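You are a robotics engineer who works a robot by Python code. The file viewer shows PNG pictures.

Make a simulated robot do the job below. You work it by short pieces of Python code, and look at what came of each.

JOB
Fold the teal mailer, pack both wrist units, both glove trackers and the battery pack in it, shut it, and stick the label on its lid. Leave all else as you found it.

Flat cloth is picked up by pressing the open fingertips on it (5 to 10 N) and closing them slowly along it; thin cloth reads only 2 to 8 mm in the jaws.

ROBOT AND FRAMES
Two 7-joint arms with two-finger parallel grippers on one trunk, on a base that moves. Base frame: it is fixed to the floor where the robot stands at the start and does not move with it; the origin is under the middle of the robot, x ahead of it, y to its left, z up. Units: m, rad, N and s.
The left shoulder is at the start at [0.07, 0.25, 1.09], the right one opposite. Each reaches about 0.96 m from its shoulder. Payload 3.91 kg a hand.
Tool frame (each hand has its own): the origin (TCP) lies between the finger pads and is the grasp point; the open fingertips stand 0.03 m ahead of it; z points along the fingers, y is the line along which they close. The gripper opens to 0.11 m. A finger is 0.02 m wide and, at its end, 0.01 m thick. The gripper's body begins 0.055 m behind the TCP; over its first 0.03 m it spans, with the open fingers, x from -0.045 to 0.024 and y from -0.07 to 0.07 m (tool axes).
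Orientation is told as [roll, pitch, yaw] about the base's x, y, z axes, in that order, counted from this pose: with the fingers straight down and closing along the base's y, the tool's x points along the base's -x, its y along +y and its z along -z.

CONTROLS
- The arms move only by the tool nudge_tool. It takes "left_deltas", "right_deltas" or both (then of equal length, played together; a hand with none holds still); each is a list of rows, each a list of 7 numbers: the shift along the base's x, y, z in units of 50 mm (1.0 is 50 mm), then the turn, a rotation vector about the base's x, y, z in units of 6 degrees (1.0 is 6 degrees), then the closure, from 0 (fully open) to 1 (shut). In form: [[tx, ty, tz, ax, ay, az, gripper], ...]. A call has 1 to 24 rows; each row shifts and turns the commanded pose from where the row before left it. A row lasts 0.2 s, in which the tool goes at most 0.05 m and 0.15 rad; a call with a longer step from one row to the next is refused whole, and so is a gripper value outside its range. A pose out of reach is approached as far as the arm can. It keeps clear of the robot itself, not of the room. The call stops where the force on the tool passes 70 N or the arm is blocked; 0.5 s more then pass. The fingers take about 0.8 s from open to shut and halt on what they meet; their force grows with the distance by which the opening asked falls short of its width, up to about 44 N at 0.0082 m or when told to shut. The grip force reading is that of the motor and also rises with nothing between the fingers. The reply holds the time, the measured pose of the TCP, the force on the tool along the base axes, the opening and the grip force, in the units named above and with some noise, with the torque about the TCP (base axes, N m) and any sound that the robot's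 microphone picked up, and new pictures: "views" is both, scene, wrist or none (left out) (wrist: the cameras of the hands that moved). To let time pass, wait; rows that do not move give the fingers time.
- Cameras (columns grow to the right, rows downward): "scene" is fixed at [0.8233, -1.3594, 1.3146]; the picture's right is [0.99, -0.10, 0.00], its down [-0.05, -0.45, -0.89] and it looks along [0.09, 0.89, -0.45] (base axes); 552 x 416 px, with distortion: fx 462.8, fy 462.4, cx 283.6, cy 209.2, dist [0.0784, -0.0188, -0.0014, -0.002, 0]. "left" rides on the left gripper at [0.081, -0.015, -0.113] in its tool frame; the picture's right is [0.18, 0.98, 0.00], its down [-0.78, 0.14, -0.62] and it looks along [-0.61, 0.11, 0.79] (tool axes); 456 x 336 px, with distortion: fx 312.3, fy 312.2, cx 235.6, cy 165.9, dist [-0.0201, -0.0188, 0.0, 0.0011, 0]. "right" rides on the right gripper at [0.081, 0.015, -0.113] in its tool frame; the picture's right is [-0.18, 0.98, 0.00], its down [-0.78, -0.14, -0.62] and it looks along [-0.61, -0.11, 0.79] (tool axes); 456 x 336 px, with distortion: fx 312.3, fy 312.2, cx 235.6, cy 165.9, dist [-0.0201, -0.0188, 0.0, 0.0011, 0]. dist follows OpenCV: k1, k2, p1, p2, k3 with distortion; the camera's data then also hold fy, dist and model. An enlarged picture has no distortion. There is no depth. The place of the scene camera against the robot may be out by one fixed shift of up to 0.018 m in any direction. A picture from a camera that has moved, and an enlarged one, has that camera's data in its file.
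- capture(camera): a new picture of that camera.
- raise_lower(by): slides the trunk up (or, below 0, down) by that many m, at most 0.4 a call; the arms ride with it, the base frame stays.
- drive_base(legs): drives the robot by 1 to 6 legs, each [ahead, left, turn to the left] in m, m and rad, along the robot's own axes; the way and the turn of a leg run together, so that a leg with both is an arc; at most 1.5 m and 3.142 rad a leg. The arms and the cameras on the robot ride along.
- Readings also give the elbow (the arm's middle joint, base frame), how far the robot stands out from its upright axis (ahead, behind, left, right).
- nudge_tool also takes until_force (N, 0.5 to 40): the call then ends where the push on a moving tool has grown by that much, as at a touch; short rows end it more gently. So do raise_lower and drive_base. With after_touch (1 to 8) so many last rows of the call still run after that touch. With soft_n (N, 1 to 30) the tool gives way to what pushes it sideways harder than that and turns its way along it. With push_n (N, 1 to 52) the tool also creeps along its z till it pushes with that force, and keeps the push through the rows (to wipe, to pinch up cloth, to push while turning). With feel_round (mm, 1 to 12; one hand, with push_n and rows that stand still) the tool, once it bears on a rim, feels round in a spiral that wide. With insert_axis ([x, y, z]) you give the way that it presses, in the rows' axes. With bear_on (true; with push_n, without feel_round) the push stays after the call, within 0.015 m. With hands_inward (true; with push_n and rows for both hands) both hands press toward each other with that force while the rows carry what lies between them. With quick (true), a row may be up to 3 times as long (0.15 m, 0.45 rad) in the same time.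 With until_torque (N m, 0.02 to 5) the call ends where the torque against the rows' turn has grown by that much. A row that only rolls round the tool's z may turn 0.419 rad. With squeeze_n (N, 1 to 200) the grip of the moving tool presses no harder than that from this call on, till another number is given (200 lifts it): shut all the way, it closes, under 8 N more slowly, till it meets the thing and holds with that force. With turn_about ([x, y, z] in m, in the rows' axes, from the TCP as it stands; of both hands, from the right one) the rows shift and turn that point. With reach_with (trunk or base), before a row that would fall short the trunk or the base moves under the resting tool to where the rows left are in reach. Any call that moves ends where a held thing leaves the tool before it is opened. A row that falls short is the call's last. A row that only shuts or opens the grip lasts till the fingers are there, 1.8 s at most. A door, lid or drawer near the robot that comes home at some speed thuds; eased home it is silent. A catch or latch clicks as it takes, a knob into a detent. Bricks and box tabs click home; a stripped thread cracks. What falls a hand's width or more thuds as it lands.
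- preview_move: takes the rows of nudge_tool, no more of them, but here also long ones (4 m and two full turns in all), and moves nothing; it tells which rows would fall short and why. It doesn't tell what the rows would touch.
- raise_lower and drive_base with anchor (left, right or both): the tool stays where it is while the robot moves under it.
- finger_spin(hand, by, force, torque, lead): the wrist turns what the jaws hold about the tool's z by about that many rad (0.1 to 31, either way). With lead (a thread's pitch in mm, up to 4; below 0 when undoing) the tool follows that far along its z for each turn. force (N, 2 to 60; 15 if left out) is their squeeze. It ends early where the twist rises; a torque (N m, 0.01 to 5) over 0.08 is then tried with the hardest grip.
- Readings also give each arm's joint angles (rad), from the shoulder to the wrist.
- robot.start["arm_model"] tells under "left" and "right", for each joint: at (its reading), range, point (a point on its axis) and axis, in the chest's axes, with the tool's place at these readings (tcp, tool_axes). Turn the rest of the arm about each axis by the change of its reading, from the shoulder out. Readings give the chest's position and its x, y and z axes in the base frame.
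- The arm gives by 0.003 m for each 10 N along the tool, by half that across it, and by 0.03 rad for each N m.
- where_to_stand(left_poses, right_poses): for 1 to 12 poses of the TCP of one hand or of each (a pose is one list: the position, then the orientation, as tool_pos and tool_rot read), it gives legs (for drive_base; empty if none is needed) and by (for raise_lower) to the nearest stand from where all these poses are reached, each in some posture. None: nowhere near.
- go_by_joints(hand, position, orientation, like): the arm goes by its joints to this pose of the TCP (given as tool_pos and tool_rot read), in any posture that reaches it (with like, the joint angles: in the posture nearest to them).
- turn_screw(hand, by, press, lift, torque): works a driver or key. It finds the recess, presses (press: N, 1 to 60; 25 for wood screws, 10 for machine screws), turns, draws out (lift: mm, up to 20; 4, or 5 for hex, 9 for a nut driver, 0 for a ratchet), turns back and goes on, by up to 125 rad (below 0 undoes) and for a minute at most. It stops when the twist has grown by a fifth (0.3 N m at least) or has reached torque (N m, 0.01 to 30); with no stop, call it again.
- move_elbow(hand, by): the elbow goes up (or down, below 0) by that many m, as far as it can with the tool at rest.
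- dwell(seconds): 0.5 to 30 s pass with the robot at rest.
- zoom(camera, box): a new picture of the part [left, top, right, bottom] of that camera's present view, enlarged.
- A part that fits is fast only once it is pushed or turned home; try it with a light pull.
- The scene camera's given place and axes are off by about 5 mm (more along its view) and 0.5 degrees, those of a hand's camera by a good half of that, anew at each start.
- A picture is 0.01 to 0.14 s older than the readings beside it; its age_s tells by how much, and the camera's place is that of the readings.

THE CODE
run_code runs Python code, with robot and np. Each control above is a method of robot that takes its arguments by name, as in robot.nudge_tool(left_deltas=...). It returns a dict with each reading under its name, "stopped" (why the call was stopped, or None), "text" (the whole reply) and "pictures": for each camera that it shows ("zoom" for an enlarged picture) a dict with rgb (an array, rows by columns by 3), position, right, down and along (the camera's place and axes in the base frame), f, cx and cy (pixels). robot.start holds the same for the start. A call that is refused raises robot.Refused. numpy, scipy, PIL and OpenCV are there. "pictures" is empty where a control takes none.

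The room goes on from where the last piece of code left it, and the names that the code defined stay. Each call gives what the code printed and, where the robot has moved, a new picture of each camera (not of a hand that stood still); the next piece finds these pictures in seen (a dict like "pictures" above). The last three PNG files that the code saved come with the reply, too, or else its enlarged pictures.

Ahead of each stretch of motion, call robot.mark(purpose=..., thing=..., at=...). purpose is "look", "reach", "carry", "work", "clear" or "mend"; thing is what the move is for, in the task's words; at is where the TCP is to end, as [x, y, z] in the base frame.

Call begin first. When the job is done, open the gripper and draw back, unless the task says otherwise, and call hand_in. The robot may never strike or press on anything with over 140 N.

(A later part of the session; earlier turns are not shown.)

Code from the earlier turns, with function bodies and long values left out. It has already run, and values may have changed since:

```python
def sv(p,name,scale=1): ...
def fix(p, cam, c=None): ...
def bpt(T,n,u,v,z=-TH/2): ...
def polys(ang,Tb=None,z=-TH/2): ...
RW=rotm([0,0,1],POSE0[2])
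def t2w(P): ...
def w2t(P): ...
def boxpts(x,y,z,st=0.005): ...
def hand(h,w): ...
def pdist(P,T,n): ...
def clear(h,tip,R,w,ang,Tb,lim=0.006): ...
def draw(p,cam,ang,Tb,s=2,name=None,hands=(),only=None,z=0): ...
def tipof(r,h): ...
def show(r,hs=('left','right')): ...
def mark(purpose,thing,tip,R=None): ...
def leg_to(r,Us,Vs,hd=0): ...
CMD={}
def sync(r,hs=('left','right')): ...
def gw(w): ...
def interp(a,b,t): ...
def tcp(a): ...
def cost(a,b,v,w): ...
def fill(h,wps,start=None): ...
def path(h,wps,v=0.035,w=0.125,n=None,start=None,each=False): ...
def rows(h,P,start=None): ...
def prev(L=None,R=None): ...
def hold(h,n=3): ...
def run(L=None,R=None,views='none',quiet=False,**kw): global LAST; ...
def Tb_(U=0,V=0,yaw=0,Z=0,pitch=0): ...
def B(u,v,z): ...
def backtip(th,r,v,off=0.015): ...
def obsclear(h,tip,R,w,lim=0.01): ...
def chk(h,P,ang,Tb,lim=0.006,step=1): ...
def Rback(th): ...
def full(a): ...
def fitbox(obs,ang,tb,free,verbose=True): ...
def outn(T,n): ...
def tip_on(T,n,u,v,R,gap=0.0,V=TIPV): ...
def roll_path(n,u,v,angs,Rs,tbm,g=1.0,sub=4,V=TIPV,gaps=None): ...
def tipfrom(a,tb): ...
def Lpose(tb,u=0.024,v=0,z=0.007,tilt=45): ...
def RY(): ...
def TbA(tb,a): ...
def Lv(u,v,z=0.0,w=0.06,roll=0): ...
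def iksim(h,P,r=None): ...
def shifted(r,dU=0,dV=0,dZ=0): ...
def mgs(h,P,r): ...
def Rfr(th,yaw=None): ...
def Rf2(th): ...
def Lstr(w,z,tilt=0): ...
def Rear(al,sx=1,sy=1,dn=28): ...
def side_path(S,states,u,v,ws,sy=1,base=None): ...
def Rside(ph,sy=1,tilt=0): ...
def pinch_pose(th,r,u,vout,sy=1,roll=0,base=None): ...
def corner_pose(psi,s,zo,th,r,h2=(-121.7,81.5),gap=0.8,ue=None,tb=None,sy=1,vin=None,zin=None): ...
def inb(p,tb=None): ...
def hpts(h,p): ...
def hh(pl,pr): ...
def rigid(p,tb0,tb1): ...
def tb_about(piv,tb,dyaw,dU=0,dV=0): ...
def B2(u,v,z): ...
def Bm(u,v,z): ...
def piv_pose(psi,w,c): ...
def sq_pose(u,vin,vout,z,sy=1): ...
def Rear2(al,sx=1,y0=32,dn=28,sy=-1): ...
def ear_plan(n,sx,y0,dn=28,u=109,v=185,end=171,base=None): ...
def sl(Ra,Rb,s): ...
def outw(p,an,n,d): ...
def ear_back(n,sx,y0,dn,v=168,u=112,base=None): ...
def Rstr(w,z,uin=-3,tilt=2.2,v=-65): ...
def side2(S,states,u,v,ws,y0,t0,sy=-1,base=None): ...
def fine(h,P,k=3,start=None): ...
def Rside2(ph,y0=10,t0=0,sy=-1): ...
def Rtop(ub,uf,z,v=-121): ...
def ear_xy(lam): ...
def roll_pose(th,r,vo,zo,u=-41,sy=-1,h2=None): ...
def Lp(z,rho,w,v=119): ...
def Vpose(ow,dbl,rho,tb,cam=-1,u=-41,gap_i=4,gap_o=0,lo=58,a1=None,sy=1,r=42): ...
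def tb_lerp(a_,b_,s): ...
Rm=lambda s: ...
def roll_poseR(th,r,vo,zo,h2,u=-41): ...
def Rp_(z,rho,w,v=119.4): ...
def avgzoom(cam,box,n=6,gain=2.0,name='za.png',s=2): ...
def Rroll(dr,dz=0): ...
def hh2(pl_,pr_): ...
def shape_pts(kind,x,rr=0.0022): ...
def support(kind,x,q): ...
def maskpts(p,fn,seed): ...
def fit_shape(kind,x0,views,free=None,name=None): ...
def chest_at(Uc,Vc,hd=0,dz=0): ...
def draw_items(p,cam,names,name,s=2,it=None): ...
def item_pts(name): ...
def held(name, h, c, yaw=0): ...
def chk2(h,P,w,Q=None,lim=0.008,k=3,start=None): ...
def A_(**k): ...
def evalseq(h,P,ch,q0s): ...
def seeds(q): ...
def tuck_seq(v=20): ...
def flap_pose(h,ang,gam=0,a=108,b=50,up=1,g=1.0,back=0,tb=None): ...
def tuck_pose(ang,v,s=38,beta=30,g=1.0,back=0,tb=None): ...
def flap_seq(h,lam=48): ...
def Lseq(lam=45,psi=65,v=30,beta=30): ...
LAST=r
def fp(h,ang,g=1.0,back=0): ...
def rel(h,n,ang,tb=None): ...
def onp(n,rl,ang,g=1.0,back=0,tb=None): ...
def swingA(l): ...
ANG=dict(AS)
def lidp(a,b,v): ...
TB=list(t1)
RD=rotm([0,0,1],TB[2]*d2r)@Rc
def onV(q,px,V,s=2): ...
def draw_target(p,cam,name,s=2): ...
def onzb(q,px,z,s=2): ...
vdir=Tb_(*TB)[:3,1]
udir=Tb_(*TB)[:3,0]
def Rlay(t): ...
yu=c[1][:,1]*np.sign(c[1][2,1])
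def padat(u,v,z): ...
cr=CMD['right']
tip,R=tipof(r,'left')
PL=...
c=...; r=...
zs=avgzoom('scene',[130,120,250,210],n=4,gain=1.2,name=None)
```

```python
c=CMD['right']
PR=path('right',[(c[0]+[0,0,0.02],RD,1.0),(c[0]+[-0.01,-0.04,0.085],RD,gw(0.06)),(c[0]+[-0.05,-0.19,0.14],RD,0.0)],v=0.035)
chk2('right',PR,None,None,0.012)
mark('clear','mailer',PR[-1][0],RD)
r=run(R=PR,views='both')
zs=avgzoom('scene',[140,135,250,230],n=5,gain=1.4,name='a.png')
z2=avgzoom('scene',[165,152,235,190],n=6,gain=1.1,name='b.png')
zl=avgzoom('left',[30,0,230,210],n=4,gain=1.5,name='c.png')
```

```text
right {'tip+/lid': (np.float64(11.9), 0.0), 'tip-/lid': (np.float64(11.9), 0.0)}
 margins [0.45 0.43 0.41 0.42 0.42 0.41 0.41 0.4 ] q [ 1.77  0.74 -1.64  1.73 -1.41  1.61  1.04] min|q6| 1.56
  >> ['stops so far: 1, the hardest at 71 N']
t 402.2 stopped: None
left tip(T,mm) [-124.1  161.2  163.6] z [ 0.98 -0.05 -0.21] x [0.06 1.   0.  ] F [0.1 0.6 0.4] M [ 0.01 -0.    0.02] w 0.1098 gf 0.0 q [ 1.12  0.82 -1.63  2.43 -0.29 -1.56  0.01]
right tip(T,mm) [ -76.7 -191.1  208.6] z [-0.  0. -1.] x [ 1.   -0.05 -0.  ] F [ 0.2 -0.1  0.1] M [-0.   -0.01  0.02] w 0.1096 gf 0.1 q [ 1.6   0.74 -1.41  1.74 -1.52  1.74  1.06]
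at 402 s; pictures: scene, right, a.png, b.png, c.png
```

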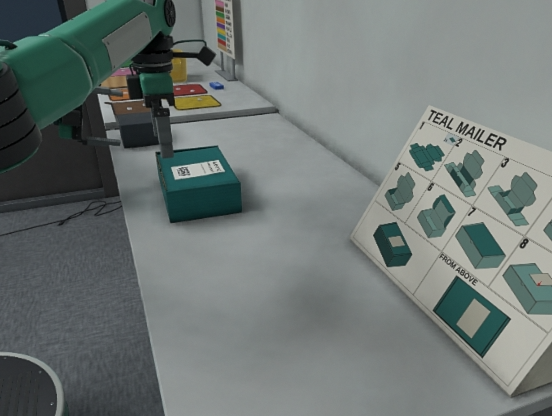

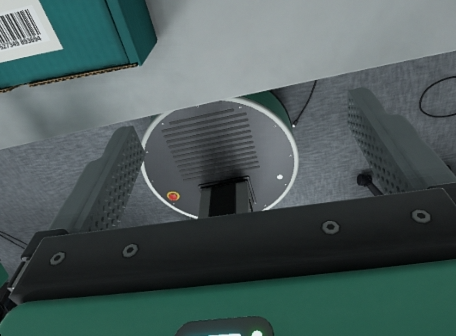

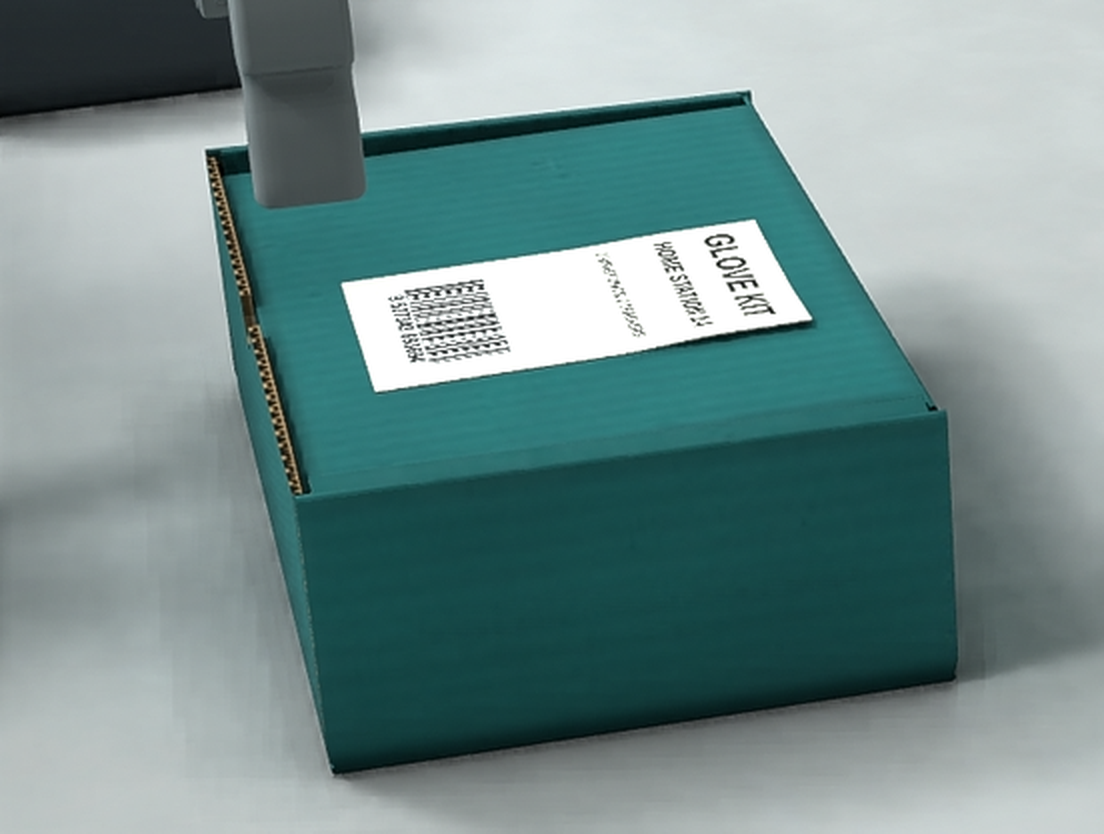

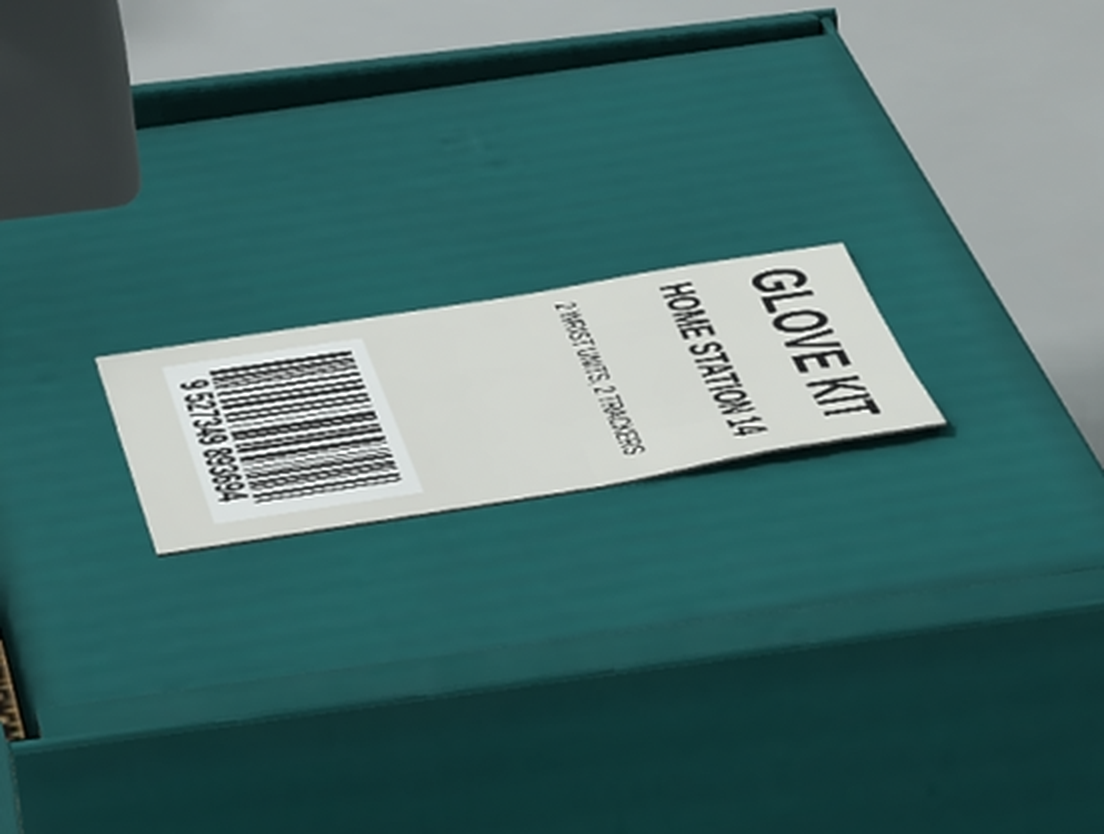

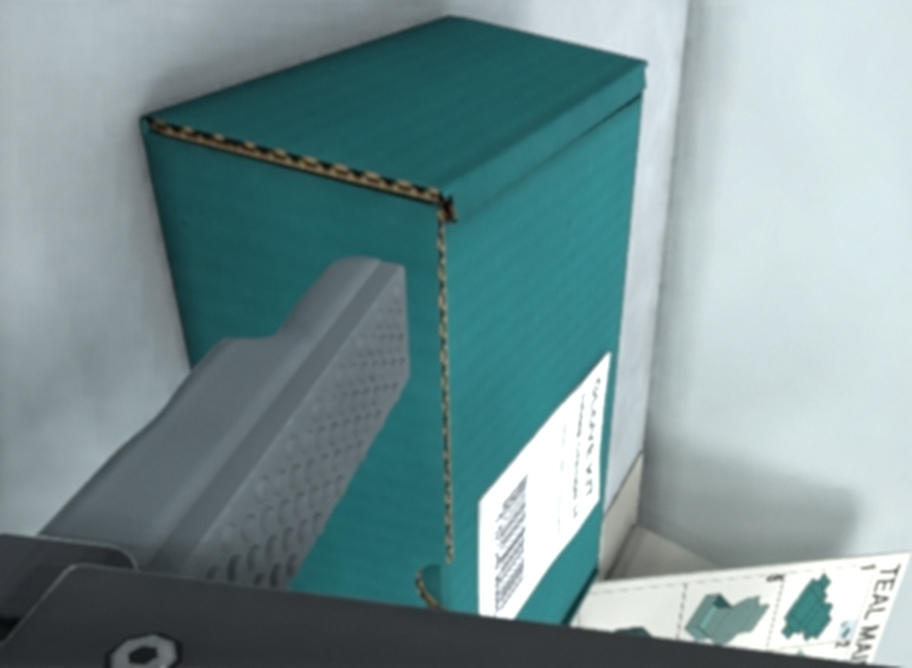

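```python
za=avgzoom('scene',[140,135,250,230],n=6,gain=1.4,name=None)
r=robot.dwell(seconds=10)
zb=avgzoom('scene',[140,135,250,230],n=6,gain=1.4,name='a.png')
d=np.abs(za['rgb'].astype(float)-zb['rgb'].astype(float)).max(-1);print(d.mean(),np.percentile(d,99.9),d.max())
sv(np.clip(d*6,0,255).astype(np.uint8),'b.png',1)
p0=robot.start['pictures']['scene'];p1=robot.capture(camera='scene')['pictures']['scene']
sv(np.concatenate([p0['rgb'],p1['rgb']],1),'c.png',1.4)
qz=fix(zb,'scene');print([onzb(qz,px,z).tolist() for px,z in(((342,282),71.3),((375,392),71.3),((812,320),75.3),((754,219),75.3))])
print([l for l in r['text'].split('\n') if not l.startswith(('left_','right_'))])
```

```text
0.9330318354012442 12.0 49.0
[[-53.5, 19.1, 71.3], [-54.5, -58.2, 71.3], [60.5, -57.3, 75.3], [60.9, 18.8, 75.3]]
['time: 412.2', 'trunk travel left (down, up): [-0.59, 0.35]', 'robot x, y, heading: [0.0613, -0.5091, 0.281]', 'stands out: [0.7, 0.29, 0.599, 0.581]', 'chest position: [0.0646, -0.5077, 1.1553]', 'chest axes: [[0.9607, 0.2775, -0.0037], [-0.2776, 0.9607, 0.0], [0.0036, 0.001, 1.0]]', 'stops so far: 1, the hardest at 71 N']
at 412 s; pictures: scene, a.png, b.png, c.png
```

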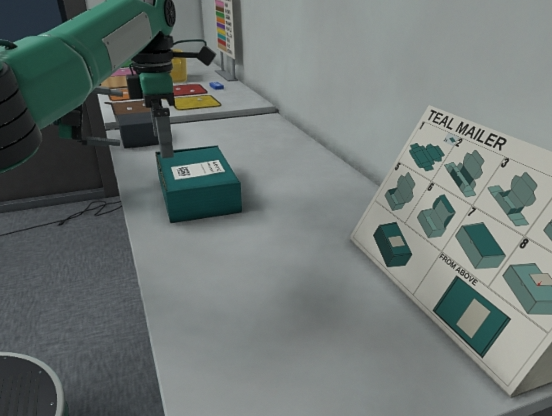

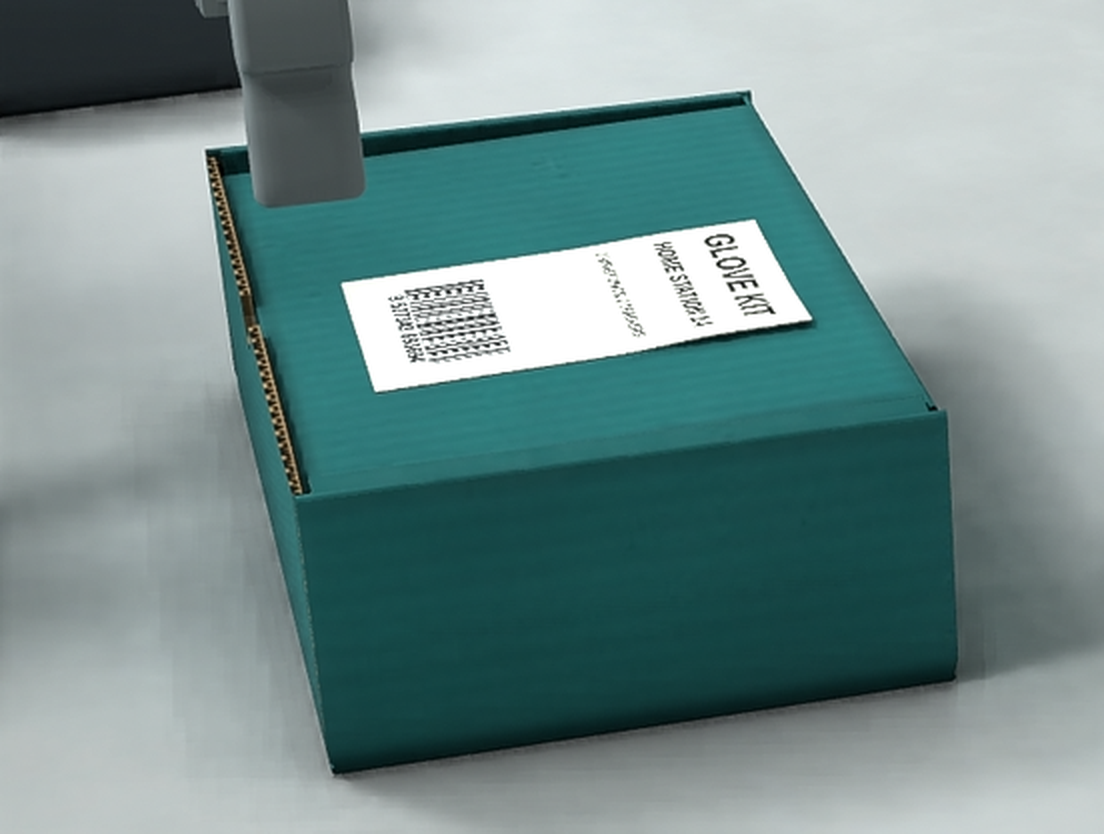

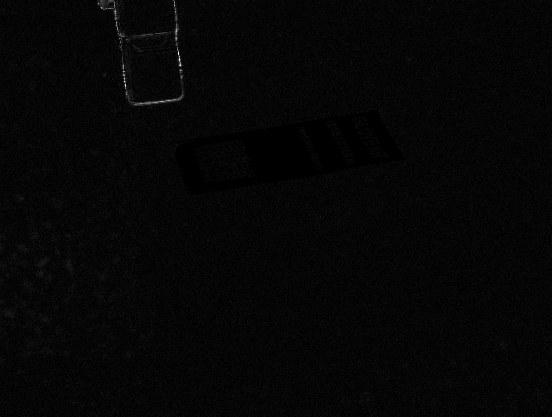

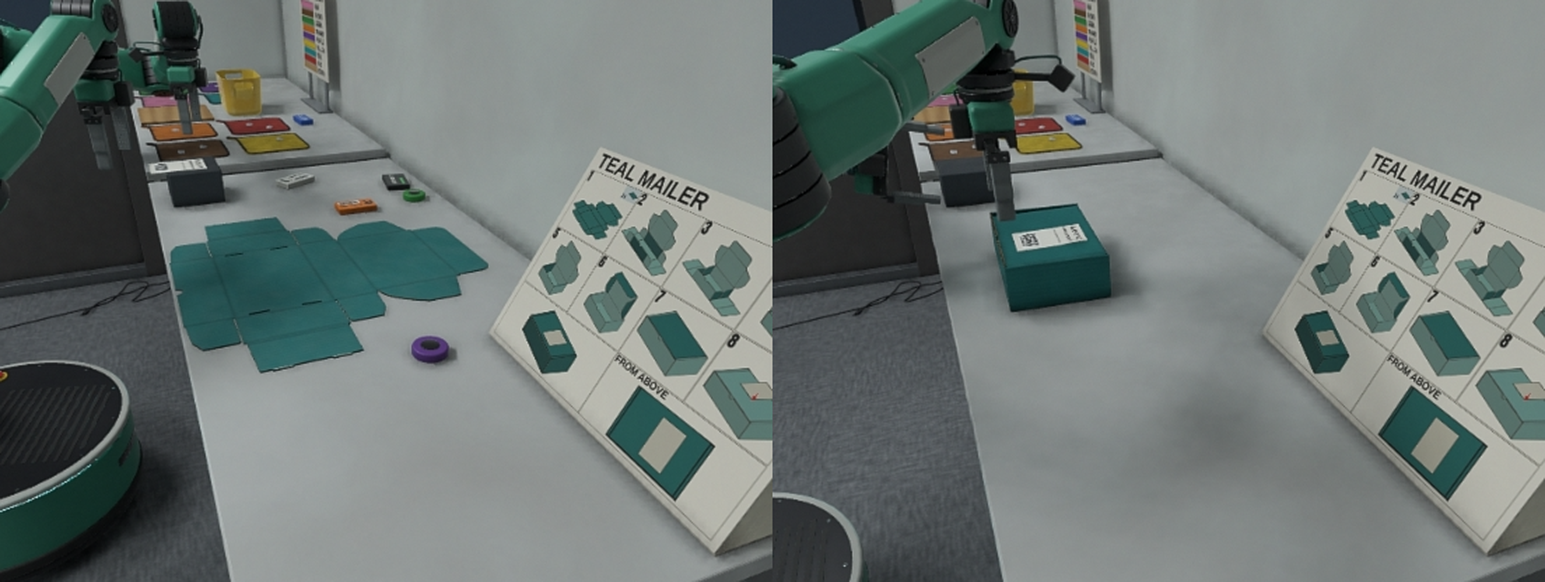

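Request:
hand_in()

```text
Handed in.
```

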